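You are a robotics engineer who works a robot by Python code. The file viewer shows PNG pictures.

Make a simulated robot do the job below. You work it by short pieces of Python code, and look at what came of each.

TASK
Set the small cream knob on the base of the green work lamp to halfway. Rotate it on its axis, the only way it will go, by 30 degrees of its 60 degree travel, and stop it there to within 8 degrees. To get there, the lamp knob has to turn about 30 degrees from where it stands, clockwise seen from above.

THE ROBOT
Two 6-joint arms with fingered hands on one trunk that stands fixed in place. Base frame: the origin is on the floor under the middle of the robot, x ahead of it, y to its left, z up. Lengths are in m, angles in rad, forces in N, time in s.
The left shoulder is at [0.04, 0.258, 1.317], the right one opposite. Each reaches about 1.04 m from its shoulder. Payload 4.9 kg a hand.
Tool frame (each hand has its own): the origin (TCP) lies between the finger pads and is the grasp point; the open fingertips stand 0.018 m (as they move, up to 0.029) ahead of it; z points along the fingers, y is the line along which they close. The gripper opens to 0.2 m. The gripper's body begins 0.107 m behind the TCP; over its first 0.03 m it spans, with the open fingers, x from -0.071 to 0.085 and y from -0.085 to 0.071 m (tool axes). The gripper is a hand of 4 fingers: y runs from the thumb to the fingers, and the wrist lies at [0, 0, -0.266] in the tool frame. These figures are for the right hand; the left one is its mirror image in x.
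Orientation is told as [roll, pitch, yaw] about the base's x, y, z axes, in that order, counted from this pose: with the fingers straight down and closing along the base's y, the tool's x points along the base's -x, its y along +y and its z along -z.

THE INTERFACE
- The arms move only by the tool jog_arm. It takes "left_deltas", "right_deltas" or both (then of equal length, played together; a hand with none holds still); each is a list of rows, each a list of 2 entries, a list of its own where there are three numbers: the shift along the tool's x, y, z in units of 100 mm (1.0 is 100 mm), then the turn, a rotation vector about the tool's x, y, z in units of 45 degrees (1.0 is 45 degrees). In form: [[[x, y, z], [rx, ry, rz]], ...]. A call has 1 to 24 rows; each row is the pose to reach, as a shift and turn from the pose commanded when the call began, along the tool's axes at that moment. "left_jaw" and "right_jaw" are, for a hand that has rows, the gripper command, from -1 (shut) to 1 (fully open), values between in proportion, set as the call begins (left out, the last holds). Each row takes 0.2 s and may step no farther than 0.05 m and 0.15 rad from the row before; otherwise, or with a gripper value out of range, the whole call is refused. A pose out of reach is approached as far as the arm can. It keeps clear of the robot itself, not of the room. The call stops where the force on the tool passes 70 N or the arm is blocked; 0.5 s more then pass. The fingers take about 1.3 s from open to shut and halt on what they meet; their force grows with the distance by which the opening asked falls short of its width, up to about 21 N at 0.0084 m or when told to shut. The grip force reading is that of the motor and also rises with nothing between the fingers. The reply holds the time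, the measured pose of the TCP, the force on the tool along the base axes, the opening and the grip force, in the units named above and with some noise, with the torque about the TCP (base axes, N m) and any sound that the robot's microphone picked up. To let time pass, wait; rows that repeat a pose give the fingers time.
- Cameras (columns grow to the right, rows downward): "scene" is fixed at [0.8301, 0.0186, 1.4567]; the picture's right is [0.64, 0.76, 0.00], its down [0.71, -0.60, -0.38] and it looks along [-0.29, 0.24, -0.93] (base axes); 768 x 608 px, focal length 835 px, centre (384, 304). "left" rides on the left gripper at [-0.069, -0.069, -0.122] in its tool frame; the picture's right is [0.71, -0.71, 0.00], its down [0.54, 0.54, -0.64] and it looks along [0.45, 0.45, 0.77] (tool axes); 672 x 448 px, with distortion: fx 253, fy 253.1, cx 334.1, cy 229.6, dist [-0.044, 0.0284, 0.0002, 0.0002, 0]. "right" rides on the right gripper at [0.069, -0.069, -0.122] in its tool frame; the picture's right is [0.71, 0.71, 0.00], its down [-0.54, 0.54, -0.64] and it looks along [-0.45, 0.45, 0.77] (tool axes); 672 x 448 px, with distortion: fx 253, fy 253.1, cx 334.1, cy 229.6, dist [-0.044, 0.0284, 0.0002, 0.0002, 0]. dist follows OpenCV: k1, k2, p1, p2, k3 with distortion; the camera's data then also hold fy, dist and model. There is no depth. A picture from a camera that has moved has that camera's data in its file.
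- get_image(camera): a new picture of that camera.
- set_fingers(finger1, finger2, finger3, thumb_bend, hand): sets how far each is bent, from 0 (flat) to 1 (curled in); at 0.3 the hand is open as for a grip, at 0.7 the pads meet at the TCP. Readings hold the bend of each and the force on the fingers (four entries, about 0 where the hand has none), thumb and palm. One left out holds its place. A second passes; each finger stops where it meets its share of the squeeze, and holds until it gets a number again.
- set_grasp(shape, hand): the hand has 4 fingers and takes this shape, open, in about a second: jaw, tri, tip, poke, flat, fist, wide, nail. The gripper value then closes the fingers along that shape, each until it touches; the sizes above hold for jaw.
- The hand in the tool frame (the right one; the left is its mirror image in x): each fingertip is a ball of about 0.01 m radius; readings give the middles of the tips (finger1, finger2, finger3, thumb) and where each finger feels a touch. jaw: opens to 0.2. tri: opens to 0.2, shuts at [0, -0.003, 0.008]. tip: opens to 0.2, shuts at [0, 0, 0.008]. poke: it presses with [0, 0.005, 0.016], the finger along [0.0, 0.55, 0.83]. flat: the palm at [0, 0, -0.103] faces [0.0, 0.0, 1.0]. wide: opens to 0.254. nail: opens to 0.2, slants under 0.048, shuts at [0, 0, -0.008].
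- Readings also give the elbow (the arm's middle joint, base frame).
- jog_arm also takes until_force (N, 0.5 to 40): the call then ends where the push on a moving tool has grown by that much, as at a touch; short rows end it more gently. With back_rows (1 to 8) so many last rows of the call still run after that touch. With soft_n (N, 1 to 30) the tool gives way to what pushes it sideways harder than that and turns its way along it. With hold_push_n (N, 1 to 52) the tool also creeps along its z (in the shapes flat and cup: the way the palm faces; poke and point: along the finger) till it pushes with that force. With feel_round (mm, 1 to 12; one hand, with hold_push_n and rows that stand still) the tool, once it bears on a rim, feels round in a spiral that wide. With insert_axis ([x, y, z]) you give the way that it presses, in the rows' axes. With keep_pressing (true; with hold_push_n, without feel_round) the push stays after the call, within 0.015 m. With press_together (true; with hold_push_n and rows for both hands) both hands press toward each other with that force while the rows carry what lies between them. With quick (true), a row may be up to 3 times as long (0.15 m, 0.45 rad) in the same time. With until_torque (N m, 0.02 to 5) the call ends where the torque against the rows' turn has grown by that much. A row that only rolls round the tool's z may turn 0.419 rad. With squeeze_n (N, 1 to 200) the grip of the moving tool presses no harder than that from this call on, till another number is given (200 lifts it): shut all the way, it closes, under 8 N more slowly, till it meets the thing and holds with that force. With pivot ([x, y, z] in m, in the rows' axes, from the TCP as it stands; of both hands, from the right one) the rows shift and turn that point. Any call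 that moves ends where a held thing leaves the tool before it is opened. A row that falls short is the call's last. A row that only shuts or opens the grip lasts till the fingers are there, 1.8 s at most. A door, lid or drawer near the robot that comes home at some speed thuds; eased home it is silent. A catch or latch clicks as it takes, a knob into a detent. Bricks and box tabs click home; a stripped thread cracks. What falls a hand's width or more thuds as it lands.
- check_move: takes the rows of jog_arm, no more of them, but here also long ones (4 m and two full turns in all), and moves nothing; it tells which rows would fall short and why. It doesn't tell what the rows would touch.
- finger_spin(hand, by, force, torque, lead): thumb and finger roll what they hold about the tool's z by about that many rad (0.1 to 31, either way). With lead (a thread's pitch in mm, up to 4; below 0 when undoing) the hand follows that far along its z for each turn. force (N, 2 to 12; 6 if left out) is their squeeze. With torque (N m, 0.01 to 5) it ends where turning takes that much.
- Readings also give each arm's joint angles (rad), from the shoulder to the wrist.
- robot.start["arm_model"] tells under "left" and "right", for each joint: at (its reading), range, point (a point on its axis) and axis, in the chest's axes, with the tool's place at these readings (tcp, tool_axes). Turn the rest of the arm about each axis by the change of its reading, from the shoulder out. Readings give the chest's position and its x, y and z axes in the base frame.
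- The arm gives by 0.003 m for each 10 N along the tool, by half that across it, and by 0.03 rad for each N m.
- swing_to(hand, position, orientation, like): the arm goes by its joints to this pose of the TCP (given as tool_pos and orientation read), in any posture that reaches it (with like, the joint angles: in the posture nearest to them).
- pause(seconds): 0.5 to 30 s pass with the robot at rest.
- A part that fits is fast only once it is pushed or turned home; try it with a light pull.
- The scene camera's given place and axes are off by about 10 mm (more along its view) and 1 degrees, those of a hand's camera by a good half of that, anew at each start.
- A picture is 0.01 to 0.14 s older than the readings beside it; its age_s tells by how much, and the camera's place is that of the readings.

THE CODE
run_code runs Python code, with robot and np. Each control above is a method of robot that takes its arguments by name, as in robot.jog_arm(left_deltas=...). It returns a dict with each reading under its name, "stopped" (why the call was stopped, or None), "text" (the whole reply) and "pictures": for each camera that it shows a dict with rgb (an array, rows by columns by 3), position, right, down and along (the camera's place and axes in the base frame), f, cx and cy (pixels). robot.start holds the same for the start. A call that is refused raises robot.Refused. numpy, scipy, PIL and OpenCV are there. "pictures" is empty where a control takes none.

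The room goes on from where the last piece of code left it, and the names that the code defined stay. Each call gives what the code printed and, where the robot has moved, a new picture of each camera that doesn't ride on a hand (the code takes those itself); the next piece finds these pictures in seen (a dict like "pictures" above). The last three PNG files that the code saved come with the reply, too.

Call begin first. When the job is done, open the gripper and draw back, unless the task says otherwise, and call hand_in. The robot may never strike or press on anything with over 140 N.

Request:
begin()

```text
The code runs in /workdir/runs/start0.
t: 0.0
left_tool_pos: [0.6269, 0.4162, 0.8197]
left_orientation: [0.001, 0.001, 0.218]
left_ft_force: [-0.7, 0.3, 0.3]
left_wrist_torque: [0.01, 0.0, -0.01]
left_gripper_width: 0.1998
left_grip_force: 0.1
left_shape: jaw
left_bend: [0.3, 0.3, 0.3, 0.3]
left_finger forces: [0.0, 0.0, 0.0, 0.1, 0.0, 0.0]
left_fingertips: [[-0.1109, -0.0003, 0.0078], [-0.0003, 0.1104, 0.0076], [0.1102, 0.0, 0.0089], [0.0002, -0.1106, 0.0076]]
left_joint angles: [0.489, 0.319, 0.0, 1.316, 1.122, -2.288, 2.541]
left_elbow: [0.2383, 0.3748, 1.0209]
right_tool_pos: [0.6433, -0.1859, 0.8689]
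right_orientation: [-0.001, 0.001, 0.22]
right_ft_force: [0.1, -0.4, -0.7]
right_wrist_torque: [-0.03, 0.0, 0.0]
right_gripper_width: 0.2
right_grip_force: 0.1
right_shape: jaw
right_bend: [0.3, 0.3, 0.3, 0.3]
right_finger forces: [0.0, 0.0, 0.1, 0.0, 0.0, 0.0]
right_fingertips: [[0.1091, 0.0001, 0.0076], [0.0, 0.1081, 0.0087], [-0.1096, 0.0007, 0.0082], [-0.0004, -0.11, 0.0081]]
right_joint angles: [0.552, -0.154, 0.0, 1.389, 1.993, 2.529, 0.374]
right_elbow: [0.2613, -0.2018, 1.0194]
chest position: [0.0007, 0.0, 1.316]
chest axes: [[1.0, 0.0, 0.0], [0.0, 1.0, 0.0], [0.0, 0.0, 1.0]]
at 0 s; pictures: scene
```

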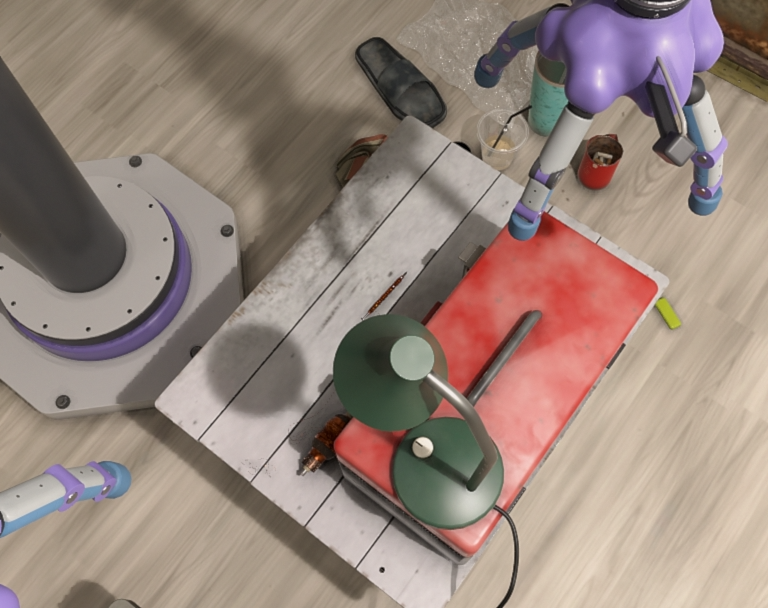

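```python
from PIL import Image
import json
print(robot.start.keys())
print(robot.start['arm_model'])
P={}
for c in ['scene','left','right']:
    r=robot.get_image(camera=c)
    p=r['pictures'][c]; P[c]=p
    print(c,{k:v for k,v in p.items() if k!='rgb'})
Image.fromarray(P['left']['rgb']).save('l.png')
Image.fromarray(P['right']['rgb']).save('r.png')
Image.fromarray(P['scene']['rgb']).crop((320,300,540,560)).resize((880,1040),Image.LANCZOS).save('s.png')
```

```text
dict_keys(['stopped', 'text', 't', 'left_tool_pos', 'left_orientation', 'left_ft_force', 'left_wrist_torque', 'left_gripper_width', 'left_grip_force', 'left_shape', 'left_bend', 'left_finger forces', 'left_fingertips', 'left_joint angles', 'left_elbow', 'right_tool_pos', 'right_orientation', 'right_ft_force', 'right_wrist_torque', 'right_gripper_width', 'right_grip_force', 'right_shape', 'right_bend', 'right_finger forces', 'right_fingertips', 'right_joint angles', 'right_elbow', 'chest position', 'chest axes', 'pictures', 'arm_model'])
{'left': {'at': [0.48852, 0.31922, 0.0, 1.31615, 1.12294, -2.28848, 2.54137], 'range': [[-1.15192, 2.96706], [-0.40143, 2.56563], [0.0, 0.0], [0.03491, 2.51327], [-2.86234, 2.86234], [-2.86234, 2.86234], [-3.00197, 3.00197]], 'point': [[0.04, 0.1817, 0.0], [0.04, 0.2581, 0.0], [0.0899, 0.2932, -0.0939], [0.2352, 0.3752, -0.2975], [0.3651, 0.3952, -0.297], [0.6267, 0.4166, -0.2313], [0.6267, 0.4166, -0.2863]], 'axis': [[0.0, -1.0, 0.0], [0.8831, 0.0, 0.4692], [0.0, 0.0, 0.0], [0.1473, -0.9495, -0.2771], [-0.9668, -0.079, -0.243], [-0.5913, -0.6326, 0.5001], [0.0, 0.0, 1.0]], 'slides': [False, False, False, False, False, False, False], 'tcp': [0.6267, 0.4166, -0.497], 'tool_axes': [[-0.9761, -0.2173, 0.0], [-0.2173, 0.9761, 0.0], [0.0, 0.0, -1.0]]}, 'right': {'at': [0.55135, -0.15411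, 0.0, 1.38963, 1.99334, 2.52968, 0.37385], 'range': [[-1.15192, 2.96706], [-0.40143, 2.56563], [0.0, 0.0], [0.03491, 2.51327], [-2.86234, 2.86234], [-2.86234, 2.86234], [-3.00197, 3.00197]], 'point': [[0.04, -0.1817, 0.0], [0.04, -0.2581, 0.0], [0.098, -0.2409, -0.0942], [0.2611, -0.2008, -0.2969], [0.3913, -0.1924, -0.2809], [0.6432, -0.1849, -0.1825], [0.6432, -0.1849, -0.2375]], 'axis': [[0.0, -1.0, 0.0], [-0.8518, 0.0, -0.5238], [0.0, 0.0, 0.0], [0.0804, -0.9881, -0.1308], [0.9312, 0.0277, 0.3636], [0.7181, 0.4839, -0.5002], [0.0, 0.0, -1.0]], 'slides': [False, False, False, False, False, False, False], 'tcp': [0.6432, -0.1849, -0.4482], 'tool_axes': [[-0.9761, -0.2174, 0.0], [-0.2174, 0.9761, 0.0], [0.0, 0.0, -1.0]]}}
scene {'position': array([0.8301, 0.0186, 1.4567]), 'right': array([0.6443, 0.7648, 0.    ]), 'down': array([ 0.7089, -0.5973, -0.3752]), 'along': array([-0.2869,  0.2417, -0.927 ]), 'f': 835.2, 'cx': 384.0, 'cy': 304.0, 'age_s': 0.119}
left {'position': array([0.709 , 0.3653, 0.9419]), 'right': array([-5.376e-01, -8.431e-01, -6.000e-04]), 'down': array([-0.6457,  0.4112,  0.6434]), 'along': array([-0.5423,  0.3463, -0.7655]), 'f': 253.0, 'cx': 334.1, 'cy': 229.6, 'fy': 253.1, 'dist': array([-0.044 ,  0.0284,  0.0002,  0.0002,  0.    ]), 'model': 'radial', 'age_s': 0.045}
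right {'position': array([ 0.591 , -0.2676,  0.9905]), 'right': array([-8.443e-01,  5.359e-01,  5.000e-04]), 'down': array([0.411 , 0.6468, 0.6424]), 'along': array([ 0.3439,  0.5426, -0.7664]), 'f': 253.0, 'cx': 334.1, 'cy': 229.6, 'fy': 253.1, 'dist': array([-0.044 ,  0.0284,  0.0002,  0.0002,  0.    ]), 'model': 'radial', 'age_s': 0.055}
at 0 s; pictures: l.png, r.png, s.png
```

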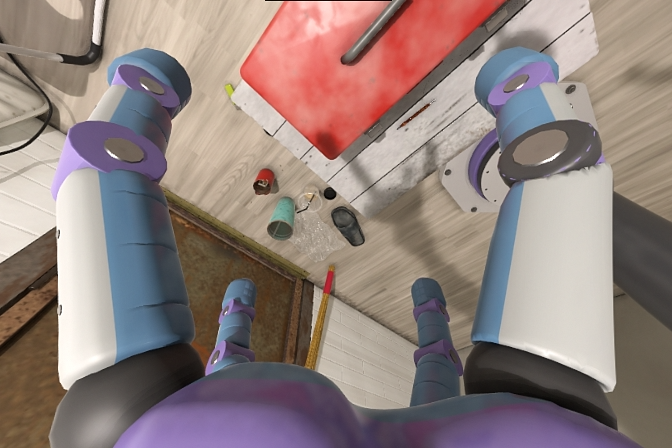

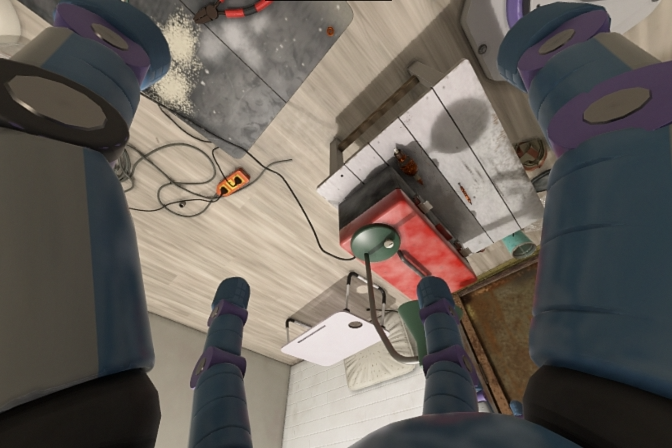

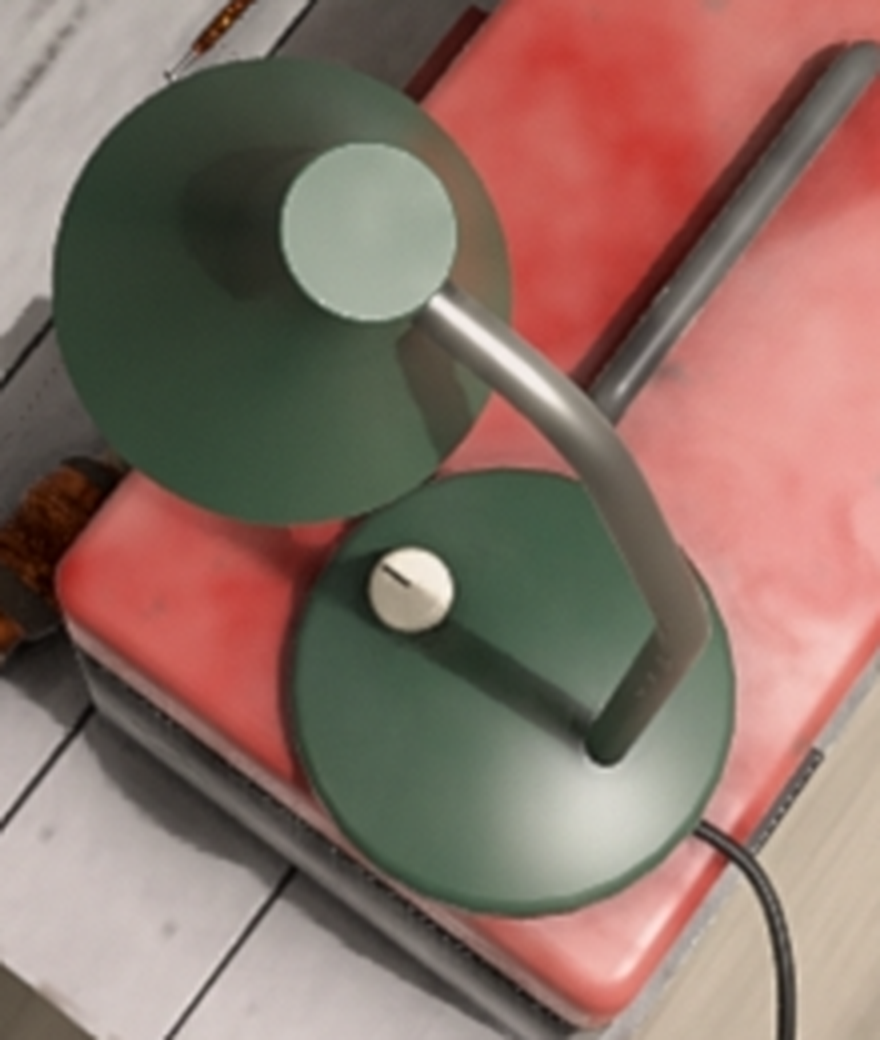

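```python
import cv2
from scipy.spatial.transform import Rotation as Rot
def ray(p,uv):
    if 'dist' in p:
        K=np.array([[p['f'],0,p['cx']],[0,p['fy'],p['cy']],[0,0,1]])
        x,y=cv2.undistortPoints(np.array([[uv]],float),K,np.array(p['dist']))[0,0]
    else:
        x=(uv[0]-p['cx'])/p['f'];y=(uv[1]-p['cy'])/p['f']
    d=x*np.array(p['right'])+y*np.array(p['down'])+np.array(p['along'])
    return np.array(p['position']),d/np.linalg.norm(d)
def tri(*obs):
    A=np.zeros((3,3));b=np.zeros(3);rs=[]
    for p,uv in obs:
        o,d=ray(p,uv);M=np.eye(3)-np.outer(d,d);A+=M;b+=M@o;rs.append((o,M))
    X=np.linalg.solve(A,b)
    return X,[round(float(np.linalg.norm(M@(X-o))),4) for o,M in rs]
def proj(p,X):
    X=np.atleast_2d(X)-p['position']
    Y=np.stack([X@p['right'],X@p['down'],X@p['along']],1)
    K=np.array([[p['f'],0,p['cx']],[0,p.get('fy',p['f']),p['cy']],[0,0,1]])
    return cv2.projectPoints(Y,np.zeros(3),np.zeros(3),K,np.array(p.get('dist',np.zeros(5)),float))[0][:,0]
def onz(p,uv,z):
    o,d=ray(p,uv);return o+d*(z-o[2])/d[2]
def crop(p,box,s,name):
    Image.fromarray(p['rgb']).crop(box).resize(((box[2]-box[0])*s,(box[3]-box[1])*s),Image.BICUBIC).save(name)
crop(P['right'],(330,180,490,380),6,'r.png')
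print(tri((P['scene'],(423,447.5)),(P['right'],(389,243))))
print('stem',tri((P['scene'],(471.5,488)),(P['right'],(367,256))))
print('shade top',tri((P['scene'],(412,357.5)),(P['right'],(430,360))))
print('box corner',tri((P['scene'],(334,446)),(P['right'],(401,189))))
print('box corner',tri((P['scene'],(660,287)),(P['left'],(241,73))))
print('box corner',tri((P['scene'],(545,212)),(P['left'],(332,159))))
print('table corner',tri((P['scene'],(155,403)),(P['right'],(467,59))))
print('table corner',tri((P['scene'],(409,116)),(P['left'],(364,219))))
```

```text
(array([0.70555173, 0.18239621, 0.51774739]), [0.0037, 0.0037])
stem (array([0.77467083, 0.19326232, 0.51903475]), [0.0038, 0.0038])
shade top (array([0.68398347, 0.17201885, 0.81683382]), [0.0019, 0.0019])
box corner (array([0.62124456, 0.11472126, 0.42246643]), [0.0055, 0.0055])
box corner (array([0.7374131 , 0.49956184, 0.57113641]), [0.0099, 0.0099])
box corner (array([0.6051391 , 0.43595305, 0.65071288]), [0.0061, 0.0061])
table corner (array([ 0.35258239, -0.02945742,  0.24203531]), [0.0028, 0.0028])
table corner (array([0.27047608, 0.5407762 , 0.34656858]), [0.004, 0.004])
at 0 s; pictures: r.png
```

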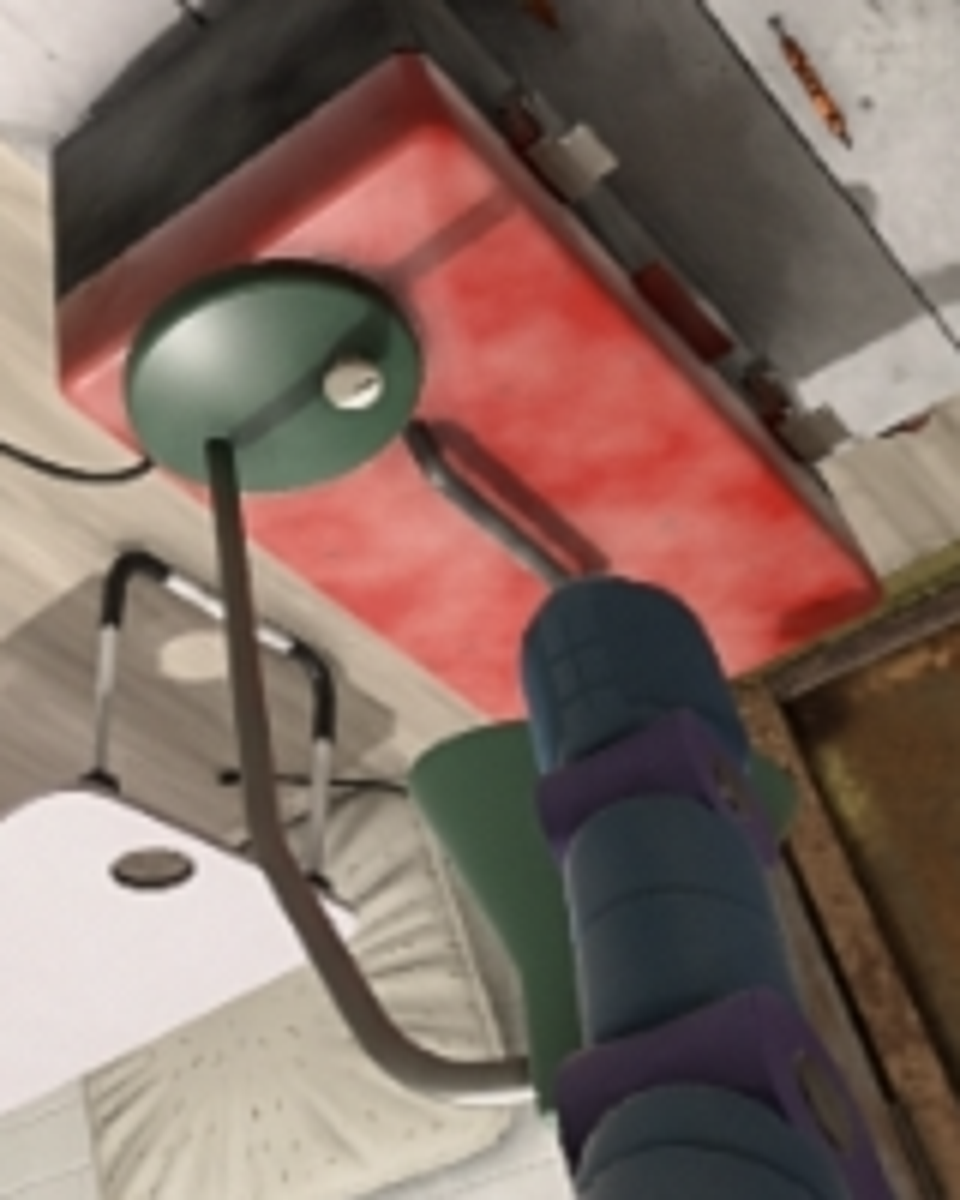

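```python
from scipy.optimize import least_squares
AM=robot.start['arm_model']; CH=np.array([0,0,1.3167])
R0=np.diag([-1.,1,-1])
def o2R(o): return Rot.from_euler('xyz',o).as_matrix()@R0
def R2o(R): return Rot.from_matrix(R@R0).as_euler('xyz')
def fk(h,q):
    m=AM[h];R=np.eye(3);t=np.zeros(3);pts=[]
    for i in range(7):
        a=np.array(m['axis'][i]);p=np.array(m['point'][i])
        pts.append(R@p+t+CH)
        if np.linalg.norm(a)<.5: continue
        Ri=Rot.from_rotvec(a/np.linalg.norm(a)*(q[i]-m['at'][i])).as_matrix()
        t=t+R@(p-Ri@p);R=R@Ri
    return R@np.array(m['tcp'])+t+CH, R@np.array(m['tool_axes']).T, pts
def ik(h,p,R,q0):
    rg=np.array(AM[h]['range']);idx=[0,1,3,4,5,6]
    def f(x):
        q=np.zeros(7);q[idx]=x;a,b,_=fk(h,q)
        return np.r_[a-p,0.2*Rot.from_matrix(b@R.T).as_rotvec()]
    s=least_squares(f,np.clip(np.array(q0)[idx],rg[idx,0]+1e-3,rg[idx,1]-1e-3),bounds=(rg[idx,0],rg[idx,1]))
    q=np.zeros(7);q[idx]=s.x;return q,np.linalg.norm(s.fun)
SH={'left':np.array([0.04,0.258,1.317]),'right':np.array([0.04,-0.258,1.317])}
for e in [0.035,0.1,0.2,0.3,0.4,0.5]:
    q=np.array(AM['left']['at']);q[3]=e
    print(e,np.linalg.norm(fk('left',q)[2][5]-SH['left']))
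S=robot.start
def pose(h,r=None):
    r=r or S
    return np.array(r[h+'_tool_pos']),o2R(r[h+'_orientation'])
CMD={h:pose(h) for h in ['left','right']}
def rows_to(h,p,R,step=0.03,ang=0.1,n=None):
    p0,Rr=CMD[h]
    d=Rr.T@(p-p0);rv=Rot.from_matrix(Rr.T@R).as_rotvec()
    n=n or max(1,int(np.ceil(max(np.linalg.norm(d)/step,np.linalg.norm(rv)/ang))))
    return [[list(d*k/n*10),list(rv*k/n/(np.pi/4))] for k in range(1,n+1)]
def show(r,h):
    print('stopped',r['stopped'],'t',r['t'],{k[len(h)+1:]:r[k] for k in r if k.startswith(h) and k[len(h)+1:] in('tool_pos','orientation','ft_force','wrist_torque','gripper_width','grip_force','joint angles','finger forces')})
def go(h,p,R,step=0.03,ang=0.1,**kw):
    global S
    p=np.array(p,float)
    rows=rows_to(h,p,R,step,ang)
    assert len(rows)<=24,len(rows)
    S=robot.jog_arm(**{h+'_deltas':rows},**kw)
    CMD[h]=(p,R) if not S['stopped'] else pose(h,S)
    show(S,h);return S
def frame(z,y):
    z=np.array(z,float);z/=np.linalg.norm(z);y=np.array(y,float);y=y-z*(y@z);y/=np.linalg.norm(y)
    return np.stack([np.cross(y,z),y,z],1)
for p,R in [((0.50,0.30,0.72),frame((0.64,-0.1,-0.6),(0,1,0))),((0.50,0.25,0.72),frame((0.64,-0.1,-0.6),(0,-1,0))),((0.705,0.182,0.52),frame((0.64,-0.07,-0.77),(0,1,0)))]:
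    print(ik('left',np.array(p),R,S['left_joint angles']))
    print(robot.check_move(left_deltas=rows_to('left',np.array(p),R,n=12))['text'])
```

```text
0.035 0.7723324428626048
0.1 0.7736109384795974
0.2 0.773983798400682
0.3 0.7724240175519261
0.4 0.7689355062210318
0.5 0.7635270102645844
(array([-0.43948012,  0.26728491,  0.        ,  1.90784867,  0.51709226,
       -0.73977928,  1.75600471]), np.float64(6.855442698894978e-09))
every row is in reach
left fingertips at the last pose, as now bent (base frame): [[0.581, 0.299, 0.795], [0.515, 0.409, 0.706], [0.431, 0.299, 0.634], [0.497, 0.19, 0.723]]
(array([-0.50830693,  0.04211525,  0.        ,  1.69439445,  1.81503195,
       -0.08831077,  3.00197   ]), np.float64(0.07976780729118162))
left hand would fall short: row 3, 4, 5, 6, 7, 8, 9, 10, 11, 12 (row 3: joint 6 at its end (1 is at the shoulder); short by 0.014 m and 0.175 rad; another posture of the arm reaches the last pose)
left fingertips at the last pose, as now bent (base frame): [[0.431, 0.249, 0.634], [0.497, 0.14, 0.723], [0.581, 0.249, 0.795], [0.515, 0.359, 0.706]]
(array([ 0.60848527, -0.07466855,  0.        ,  0.16962892, -0.03035916,
       -0.09818152,  1.64358236]), np.float64(0.001052062512750556))
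every row is in reach
left fingertips at the last pose, as now bent (base frame): [[0.795, 0.182, 0.585], [0.715, 0.291, 0.508], [0.626, 0.182, 0.444], [0.706, 0.072, 0.52]]
at 0 s; pictures: scene
```

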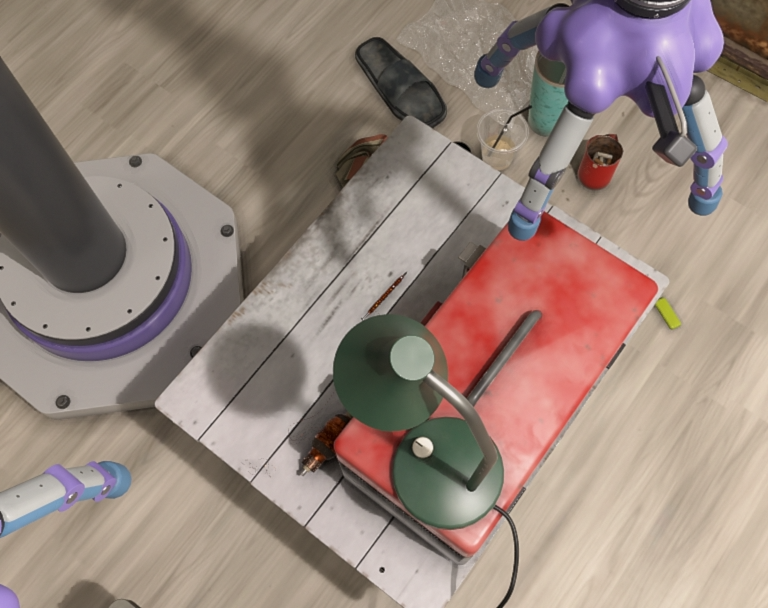

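```python
R=frame((0.72,-0.3,-0.55),(0,1,0));p=np.array((0.50,0.30,0.70))
print(robot.check_move(left_deltas=rows_to('left',p,R))['text'])
go('left',p,R)
def pic(c,name=None):
    p=robot.get_image(camera=c)['pictures'][c]
    if name: Image.fromarray(p['rgb']).resize((p['rgb'].shape[1]*2,p['rgb'].shape[0]*2),Image.BICUBIC).save(name)
    return p
L1=pic('left','l.png')
```

```text
every row is in reach
left fingertips at the last pose, as now bent (base frame): [[0.573, 0.298, 0.783], [0.533, 0.402, 0.674], [0.439, 0.298, 0.608], [0.479, 0.193, 0.716]]
stopped None t 2.7 {'tool_pos': [0.5016, 0.3001, 0.6994], 'orientation': [-0.318, -0.925, 0.002], 'ft_force': [0.2, 0.2, -0.7], 'wrist_torque': [-0.02, 0.0, 0.01], 'gripper_width': 0.1999, 'grip_force': 0.1, 'finger forces': [0.1, 0.1, 0.0, 0.1, 0.0, 0.0], 'joint angles': [-0.431, 0.38, 0.0, 1.742, 1.138, -0.518, 1.145]}
at 3 s; pictures: scene, l.png
```

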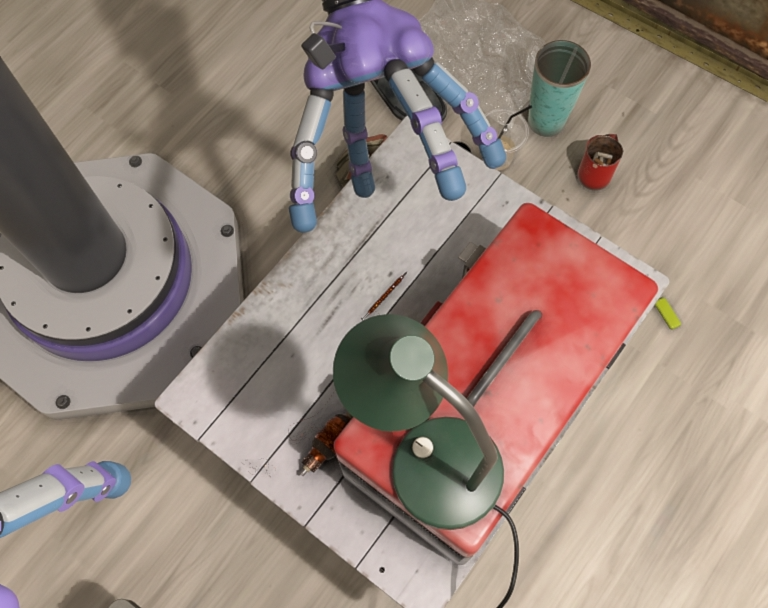

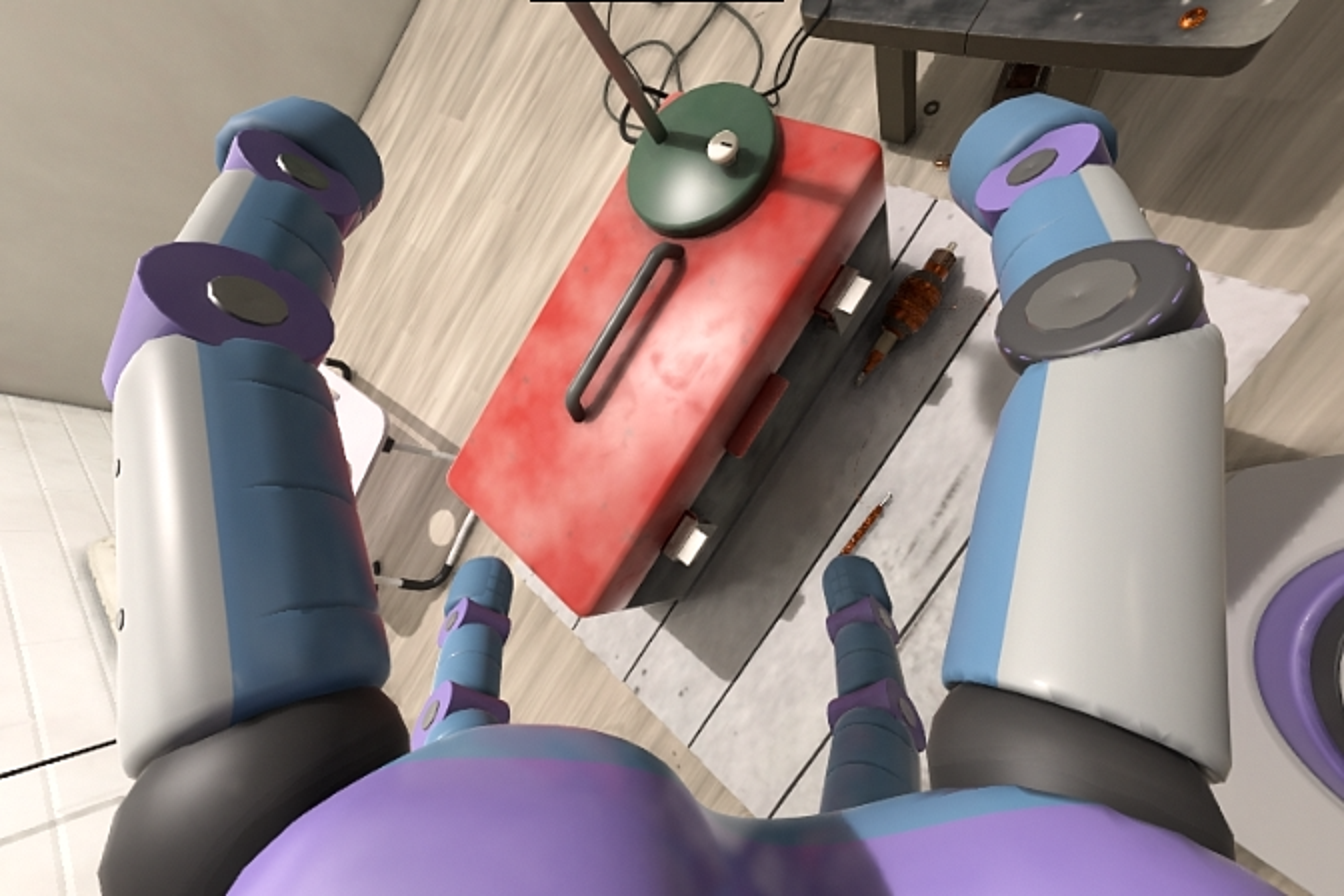

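```python
crop(L1,(300,30,400,130),10,'l.png')
k1=(361.5,72)
print(tri((P['scene'],(423,447.5)),(P['right'],(389,244)),(L1,k1)))
print(tri((P['scene'],(423,447.5)),(L1,k1)))
print(tri((P['right'],(389,244)),(L1,k1)))
print('stem',tri((P['scene'],(471.5,488)),(P['right'],(367,254)),(L1,(329.5,68))))
S=robot.set_grasp(shape='tip',hand='left');print(S['text'])
```

```text
(array([0.70507353, 0.16520132, 0.54728286]), [0.0136, 0.0074, 0.0088])
(array([0.70316985, 0.16827503, 0.55779309]), [0.0098, 0.0098])
(array([0.7040769 , 0.15588757, 0.54838117]), [0.002, 0.002])
stem (array([0.77159408, 0.17932148, 0.53465917]), [0.0128, 0.0075, 0.0081])
t: 3.6
left_tool_pos: [0.5015, 0.2999, 0.6995]
left_orientation: [-0.321, -0.92, 0.001]
left_ft_force: [0.8, -0.1, 0.8]
left_wrist_torque: [-0.01, 0.02, -0.02]
left_gripper_width: 0.1999
left_grip_force: 0.1
left_shape: tip
left_bend: [0.0, 0.3, 0.0, 0.3]
left_finger forces: [0.0, 0.0, 0.1, 0.0, 0.0, 0.1]
left_fingertips: [[-0.1441, -0.0007, -0.0122], [-0.0003, 0.1104, 0.0076], [0.1438, 0.0004, -0.012], [0.0002, -0.1106, 0.0076]]
left_joint angles: [-0.429, 0.38, 0.0, 1.744, 1.14, -0.522, 1.148]
left_elbow: [-0.0756, 0.3969, 0.9893]
right_tool_pos: [0.6433, -0.1859, 0.8689]
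right_orientation: [-0.001, 0.001, 0.22]
right_ft_force: [-0.4, 0.4, 0.4]
right_wrist_torque: [0.01, -0.02, -0.01]
right_gripper_width: 0.2
right_grip_force: 0.1
right_shape: jaw
right_bend: [0.3, 0.3, 0.3, 0.3]
right_finger forces: [0.1, 0.1, 0.1, 0.0, 0.0, 0.0]
right_fingertips: [[0.1091, 0.0001, 0.0076], [0.0, 0.1081, 0.0087], [-0.1096, 0.0007, 0.0082], [-0.0004, -0.11, 0.0081]]
right_joint angles: [0.552, -0.154, 0.0, 1.389, 1.993, 2.529, 0.374]
right_elbow: [0.2613, -0.2018, 1.0194]
chest position: [0.0007, 0.0, 1.316]
chest axes: [[1.0, 0.0, 0.0], [0.0, 1.0, 0.0], [0.0, 0.0, 1.0]]
at 4 s; pictures: scene, l.png
```

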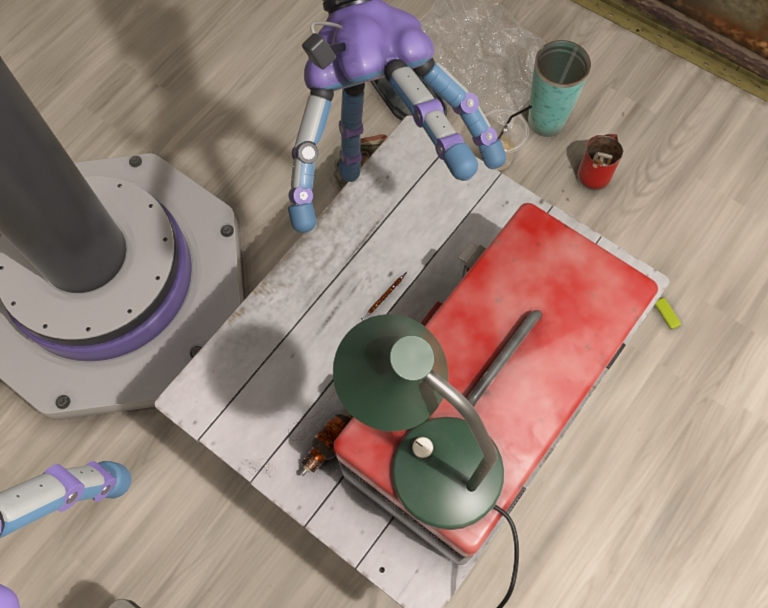

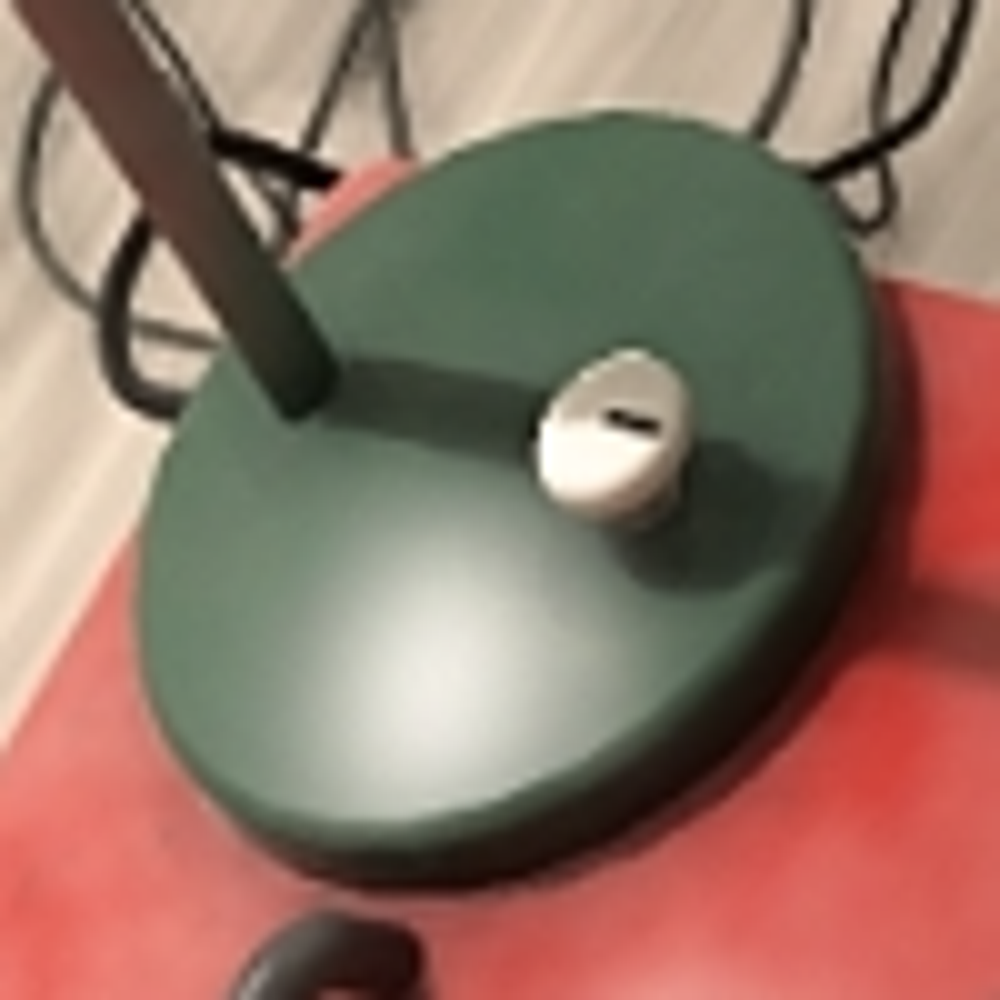

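```python
for b in [0.5,0.6,0.7,0.85,1.0]:
    S=robot.set_fingers(finger1=b,finger3=b,hand='left')
    print(b,S['left_bend'],S['left_fingertips'],S['left_finger forces'],S['left_shape'])
L2=pic('left','l.png')
```

```text
0.5 [0.3, 0.3, 0.3, 0.3] [[-0.1092, 0.0, 0.0092], [-0.0003, 0.1104, 0.0076], [0.1092, -0.0001, 0.0082], [0.0002, -0.1106, 0.0076]] [0.0, 0.0, 0.0, 0.1, 0.1, 0.0] fingers
0.6 [0.48, 0.3, 0.48, 0.32] [[-0.062, 0.0007, 0.0151], [-0.0003, 0.1104, 0.0076], [0.0607, -0.0008, 0.0152], [0.0002, -0.1106, 0.0076]] [0.1, 0.0, 0.0, 0.1, 0.1, 0.1] fingers
0.7 [0.58, 0.3, 0.58, 0.32] [[-0.0342, -0.0005, 0.0147], [-0.0003, 0.1104, 0.0076], [0.0349, -0.0003, 0.0162], [0.0002, -0.1106, 0.0076]] [0.1, 0.1, 0.0, 0.1, 0.1, 0.0] fingers
0.85 [0.72, 0.3, 0.72, 0.32] [[-0.0058, 0.0006, 0.0033], [-0.0003, 0.1104, 0.0076], [0.0081, 0.0001, 0.0039], [0.0002, -0.1106, 0.0076]] [0.0, 0.1, 0.0, 0.1, 0.0, 0.1] fingers
1.0 [0.72, 0.3, 0.72, 0.32] [[-0.0058, 0.0006, 0.0033], [-0.0003, 0.1104, 0.0076], [0.0081, 0.0001, 0.0039], [0.0002, -0.1106, 0.0076]] [0.0, 0.0, 0.1, 0.0, 0.0, 0.0] fingers
at 10 s; pictures: scene, l.png
```

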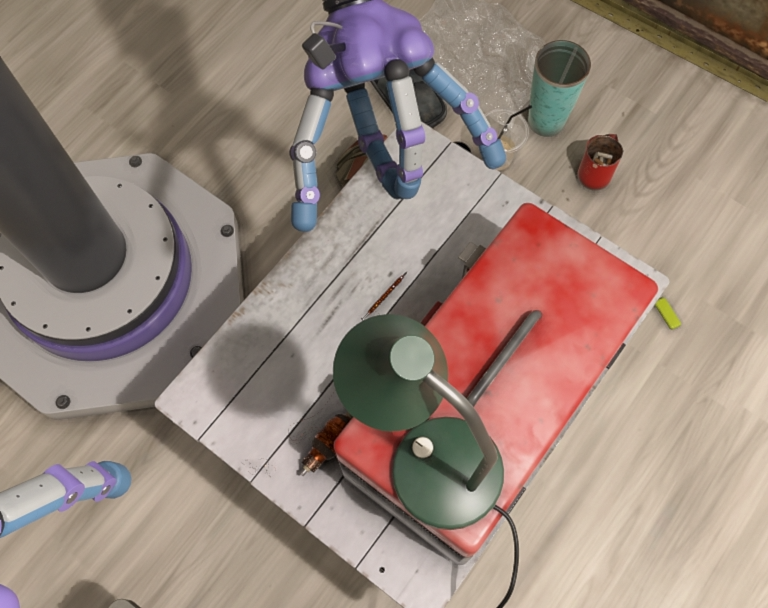

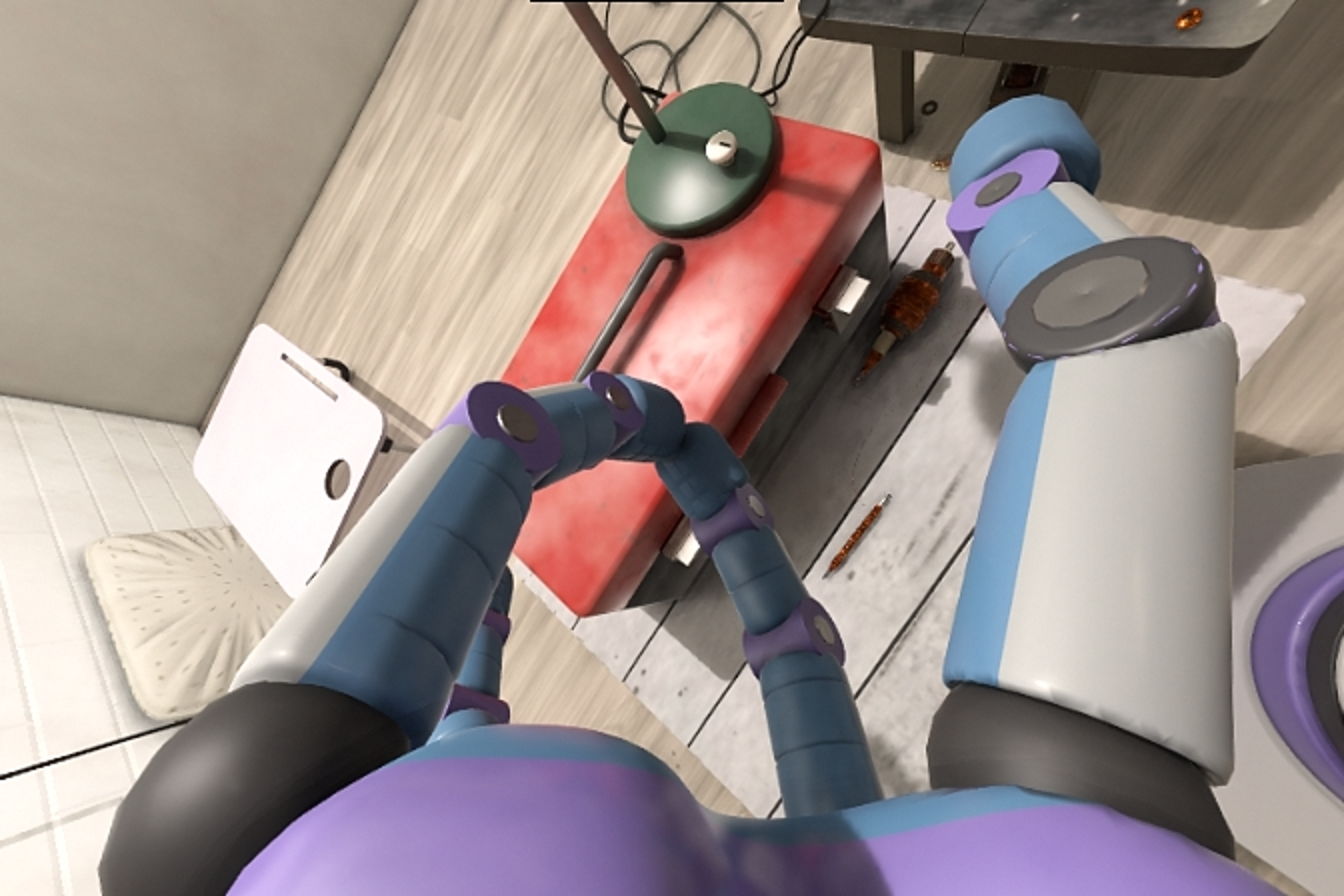

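```python
def fing(**kw):
    global S
    S=robot.set_fingers(hand='left',**kw)
    print(S['left_bend'],S['left_fingertips'],S['left_finger forces'],S['left_gripper_width'],S['left_ft_force'],S['stopped'])
fing(finger1=0.3,finger3=0.6)
fing(finger1=0.3)
fing(finger3=1.0)
robot.pause(seconds=1.0)
fing(finger3=1.0)
fing(finger2=0.55,thumb_bend=0.55)
S=robot.pause(seconds=1.0);print(S['left_bend'],S['left_fingertips'])
L2=pic('left','l.png')
```

```text
[0.55, 0.3, 0.65, 0.32] [[-0.041, -0.0006, 0.0162], [-0.0003, 0.1104, 0.0076], [0.0258, -0.0001, 0.0053], [0.0002, -0.1106, 0.0076]] [0.1, 0.0, 0.1, 0.0, 0.0, 0.0] 0.1027 [-0.1, 0.3, -0.2] None
[0.38, 0.3, 0.6, 0.32] [[-0.0859, -0.0003, 0.016], [-0.0003, 0.1104, 0.0076], [0.0339, 0.0, 0.0084], [0.0002, -0.1106, 0.0076]] [0.0, 0.0, 0.0, 0.0, 0.1, 0.0] 0.1246 [-0.2, 0.5, 0.1] None
[0.3, 0.3, 0.78, 0.32] [[-0.1087, -0.0007, 0.0078], [-0.0003, 0.1104, 0.0076], [-0.0013, 0.0004, -0.0116], [0.0002, -0.1106, 0.0076]] [0.0, 0.0, 0.0, 0.0, 0.0, 0.0] 0.1401 [0.0, -0.3, 0.5] None
[0.3, 0.3, 0.99, 0.32] [[-0.1087, -0.0007, 0.0078], [-0.0003, 0.1104, 0.0076], [-0.0255, 0.0004, -0.056], [0.0002, -0.1106, 0.0076]] [0.0, 0.0, 0.0, 0.0, 0.0, 0.0] 0.1402 [-0.6, -0.4, 0.1] None
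[0.3, 0.45, 1.0, 0.55] [[-0.1087, -0.0007, 0.0078], [0.0001, 0.0698, 0.0159], [-0.0253, 0.0002, -0.056], [-0.0004, -0.0531, 0.0111]] [0.0, 0.0, 0.0, 0.0, 0.0, 0.1] 0.1065 [0.4, -0.5, 0.8] None
[0.3, 0.51, 1.0, 0.55] [[-0.1087, -0.0007, 0.0078], [0.0003, 0.0549, 0.012], [-0.0253, 0.0002, -0.056], [0.0002, -0.0481, 0.008]]
at 18 s; pictures: scene, l.png
```

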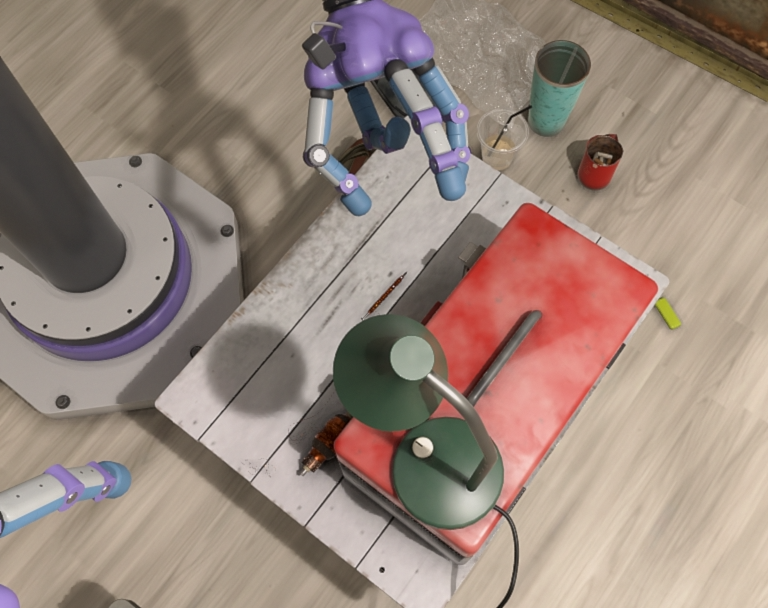

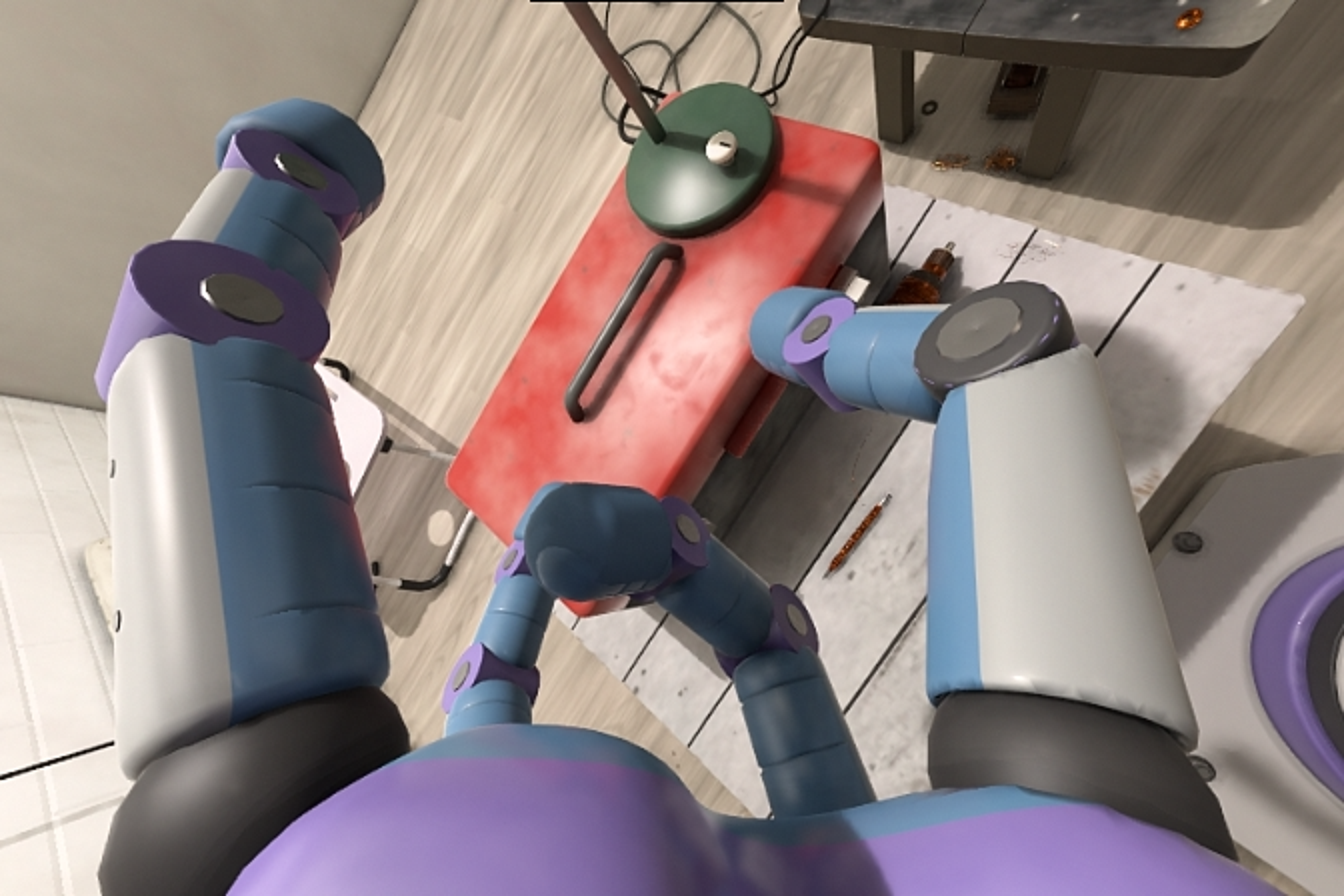

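```python
for b in [0.55,0.6,0.63,0.66,0.7]:
    fing(finger2=b,thumb_bend=b)
    S=robot.pause(seconds=1.0);print('   ',b,S['left_bend'],S['left_fingertips'])
    if b==0.63: L2=pic('left','l.png')
L3=pic('left','l2.png')
```

```text
[0.3, 0.55, 1.0, 0.55] [[-0.1087, -0.0007, 0.0078], [-0.0011, 0.0482, 0.0079], [-0.0253, 0.0002, -0.056], [0.0002, -0.0481, 0.008]] [0.0, 0.0, 0.0, 0.0, 0.0, 0.0] 0.1044 [-0.2, -0.5, 1.2] None
    0.55 [0.3, 0.55, 1.0, 0.55] [[-0.1087, -0.0007, 0.0078], [-0.0011, 0.0482, 0.0079], [-0.0253, 0.0002, -0.056], [0.0002, -0.0481, 0.008]]
[0.3, 0.6, 1.0, 0.6] [[-0.1087, -0.0007, 0.0078], [-0.0002, 0.035, 0.0086], [-0.0253, 0.0002, -0.056], [0.0002, -0.0346, 0.008]] [0.0, 0.0, 0.0, 0.1, 0.0, 0.1] 0.0997 [0.1, 0.6, -0.5] None
    0.6 [0.3, 0.6, 1.0, 0.6] [[-0.1087, -0.0007, 0.0078], [-0.0002, 0.035, 0.0086], [-0.0253, 0.0002, -0.056], [0.0002, -0.0346, 0.008]]
[0.3, 0.63, 1.0, 0.63] [[-0.1087, -0.0007, 0.0078], [-0.0004, 0.0276, 0.0087], [-0.0253, 0.0002, -0.056], [0.0003, -0.0282, 0.008]] [0.0, 0.1, 0.1, 0.0, 0.1, 0.0] 0.0976 [-0.3, -0.3, -0.4] None
    0.63 [0.3, 0.63, 1.0, 0.63] [[-0.1087, -0.0007, 0.0078], [-0.0004, 0.0276, 0.0087], [-0.0253, 0.0002, -0.056], [0.0003, -0.0282, 0.008]]
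[0.3, 0.66, 1.0, 0.66] [[-0.1087, -0.0007, 0.0078], [-0.0003, 0.0198, 0.0093], [-0.0253, 0.0002, -0.056], [0.0002, -0.0197, 0.0079]] [0.0, 0.0, 0.1, 0.0, 0.0, 0.0] 0.0961 [-0.3, 1.2, -0.5] None
    0.66 [0.3, 0.66, 1.0, 0.66] [[-0.1087, -0.0007, 0.0078], [-0.0004, 0.0205, 0.0074], [-0.0253, 0.0002, -0.056], [0.0002, -0.0197, 0.0079]]
[0.3, 0.7, 1.0, 0.7] [[-0.1087, -0.0007, 0.0078], [0.0001, 0.0101, 0.0077], [-0.0253, 0.0002, -0.056], [0.0004, -0.0101, 0.0095]] [0.0, 0.1, 0.0, 0.0, 0.0, 0.0] 0.0946 [0.0, -0.4, 0.3] None
    0.7 [0.3, 0.7, 1.0, 0.7] [[-0.1087, -0.0007, 0.0078], [0.0001, 0.0101, 0.0077], [-0.0253, 0.0002, -0.056], [0.0004, -0.0101, 0.0095]]
at 28 s; pictures: scene, l.png, l2.png
```

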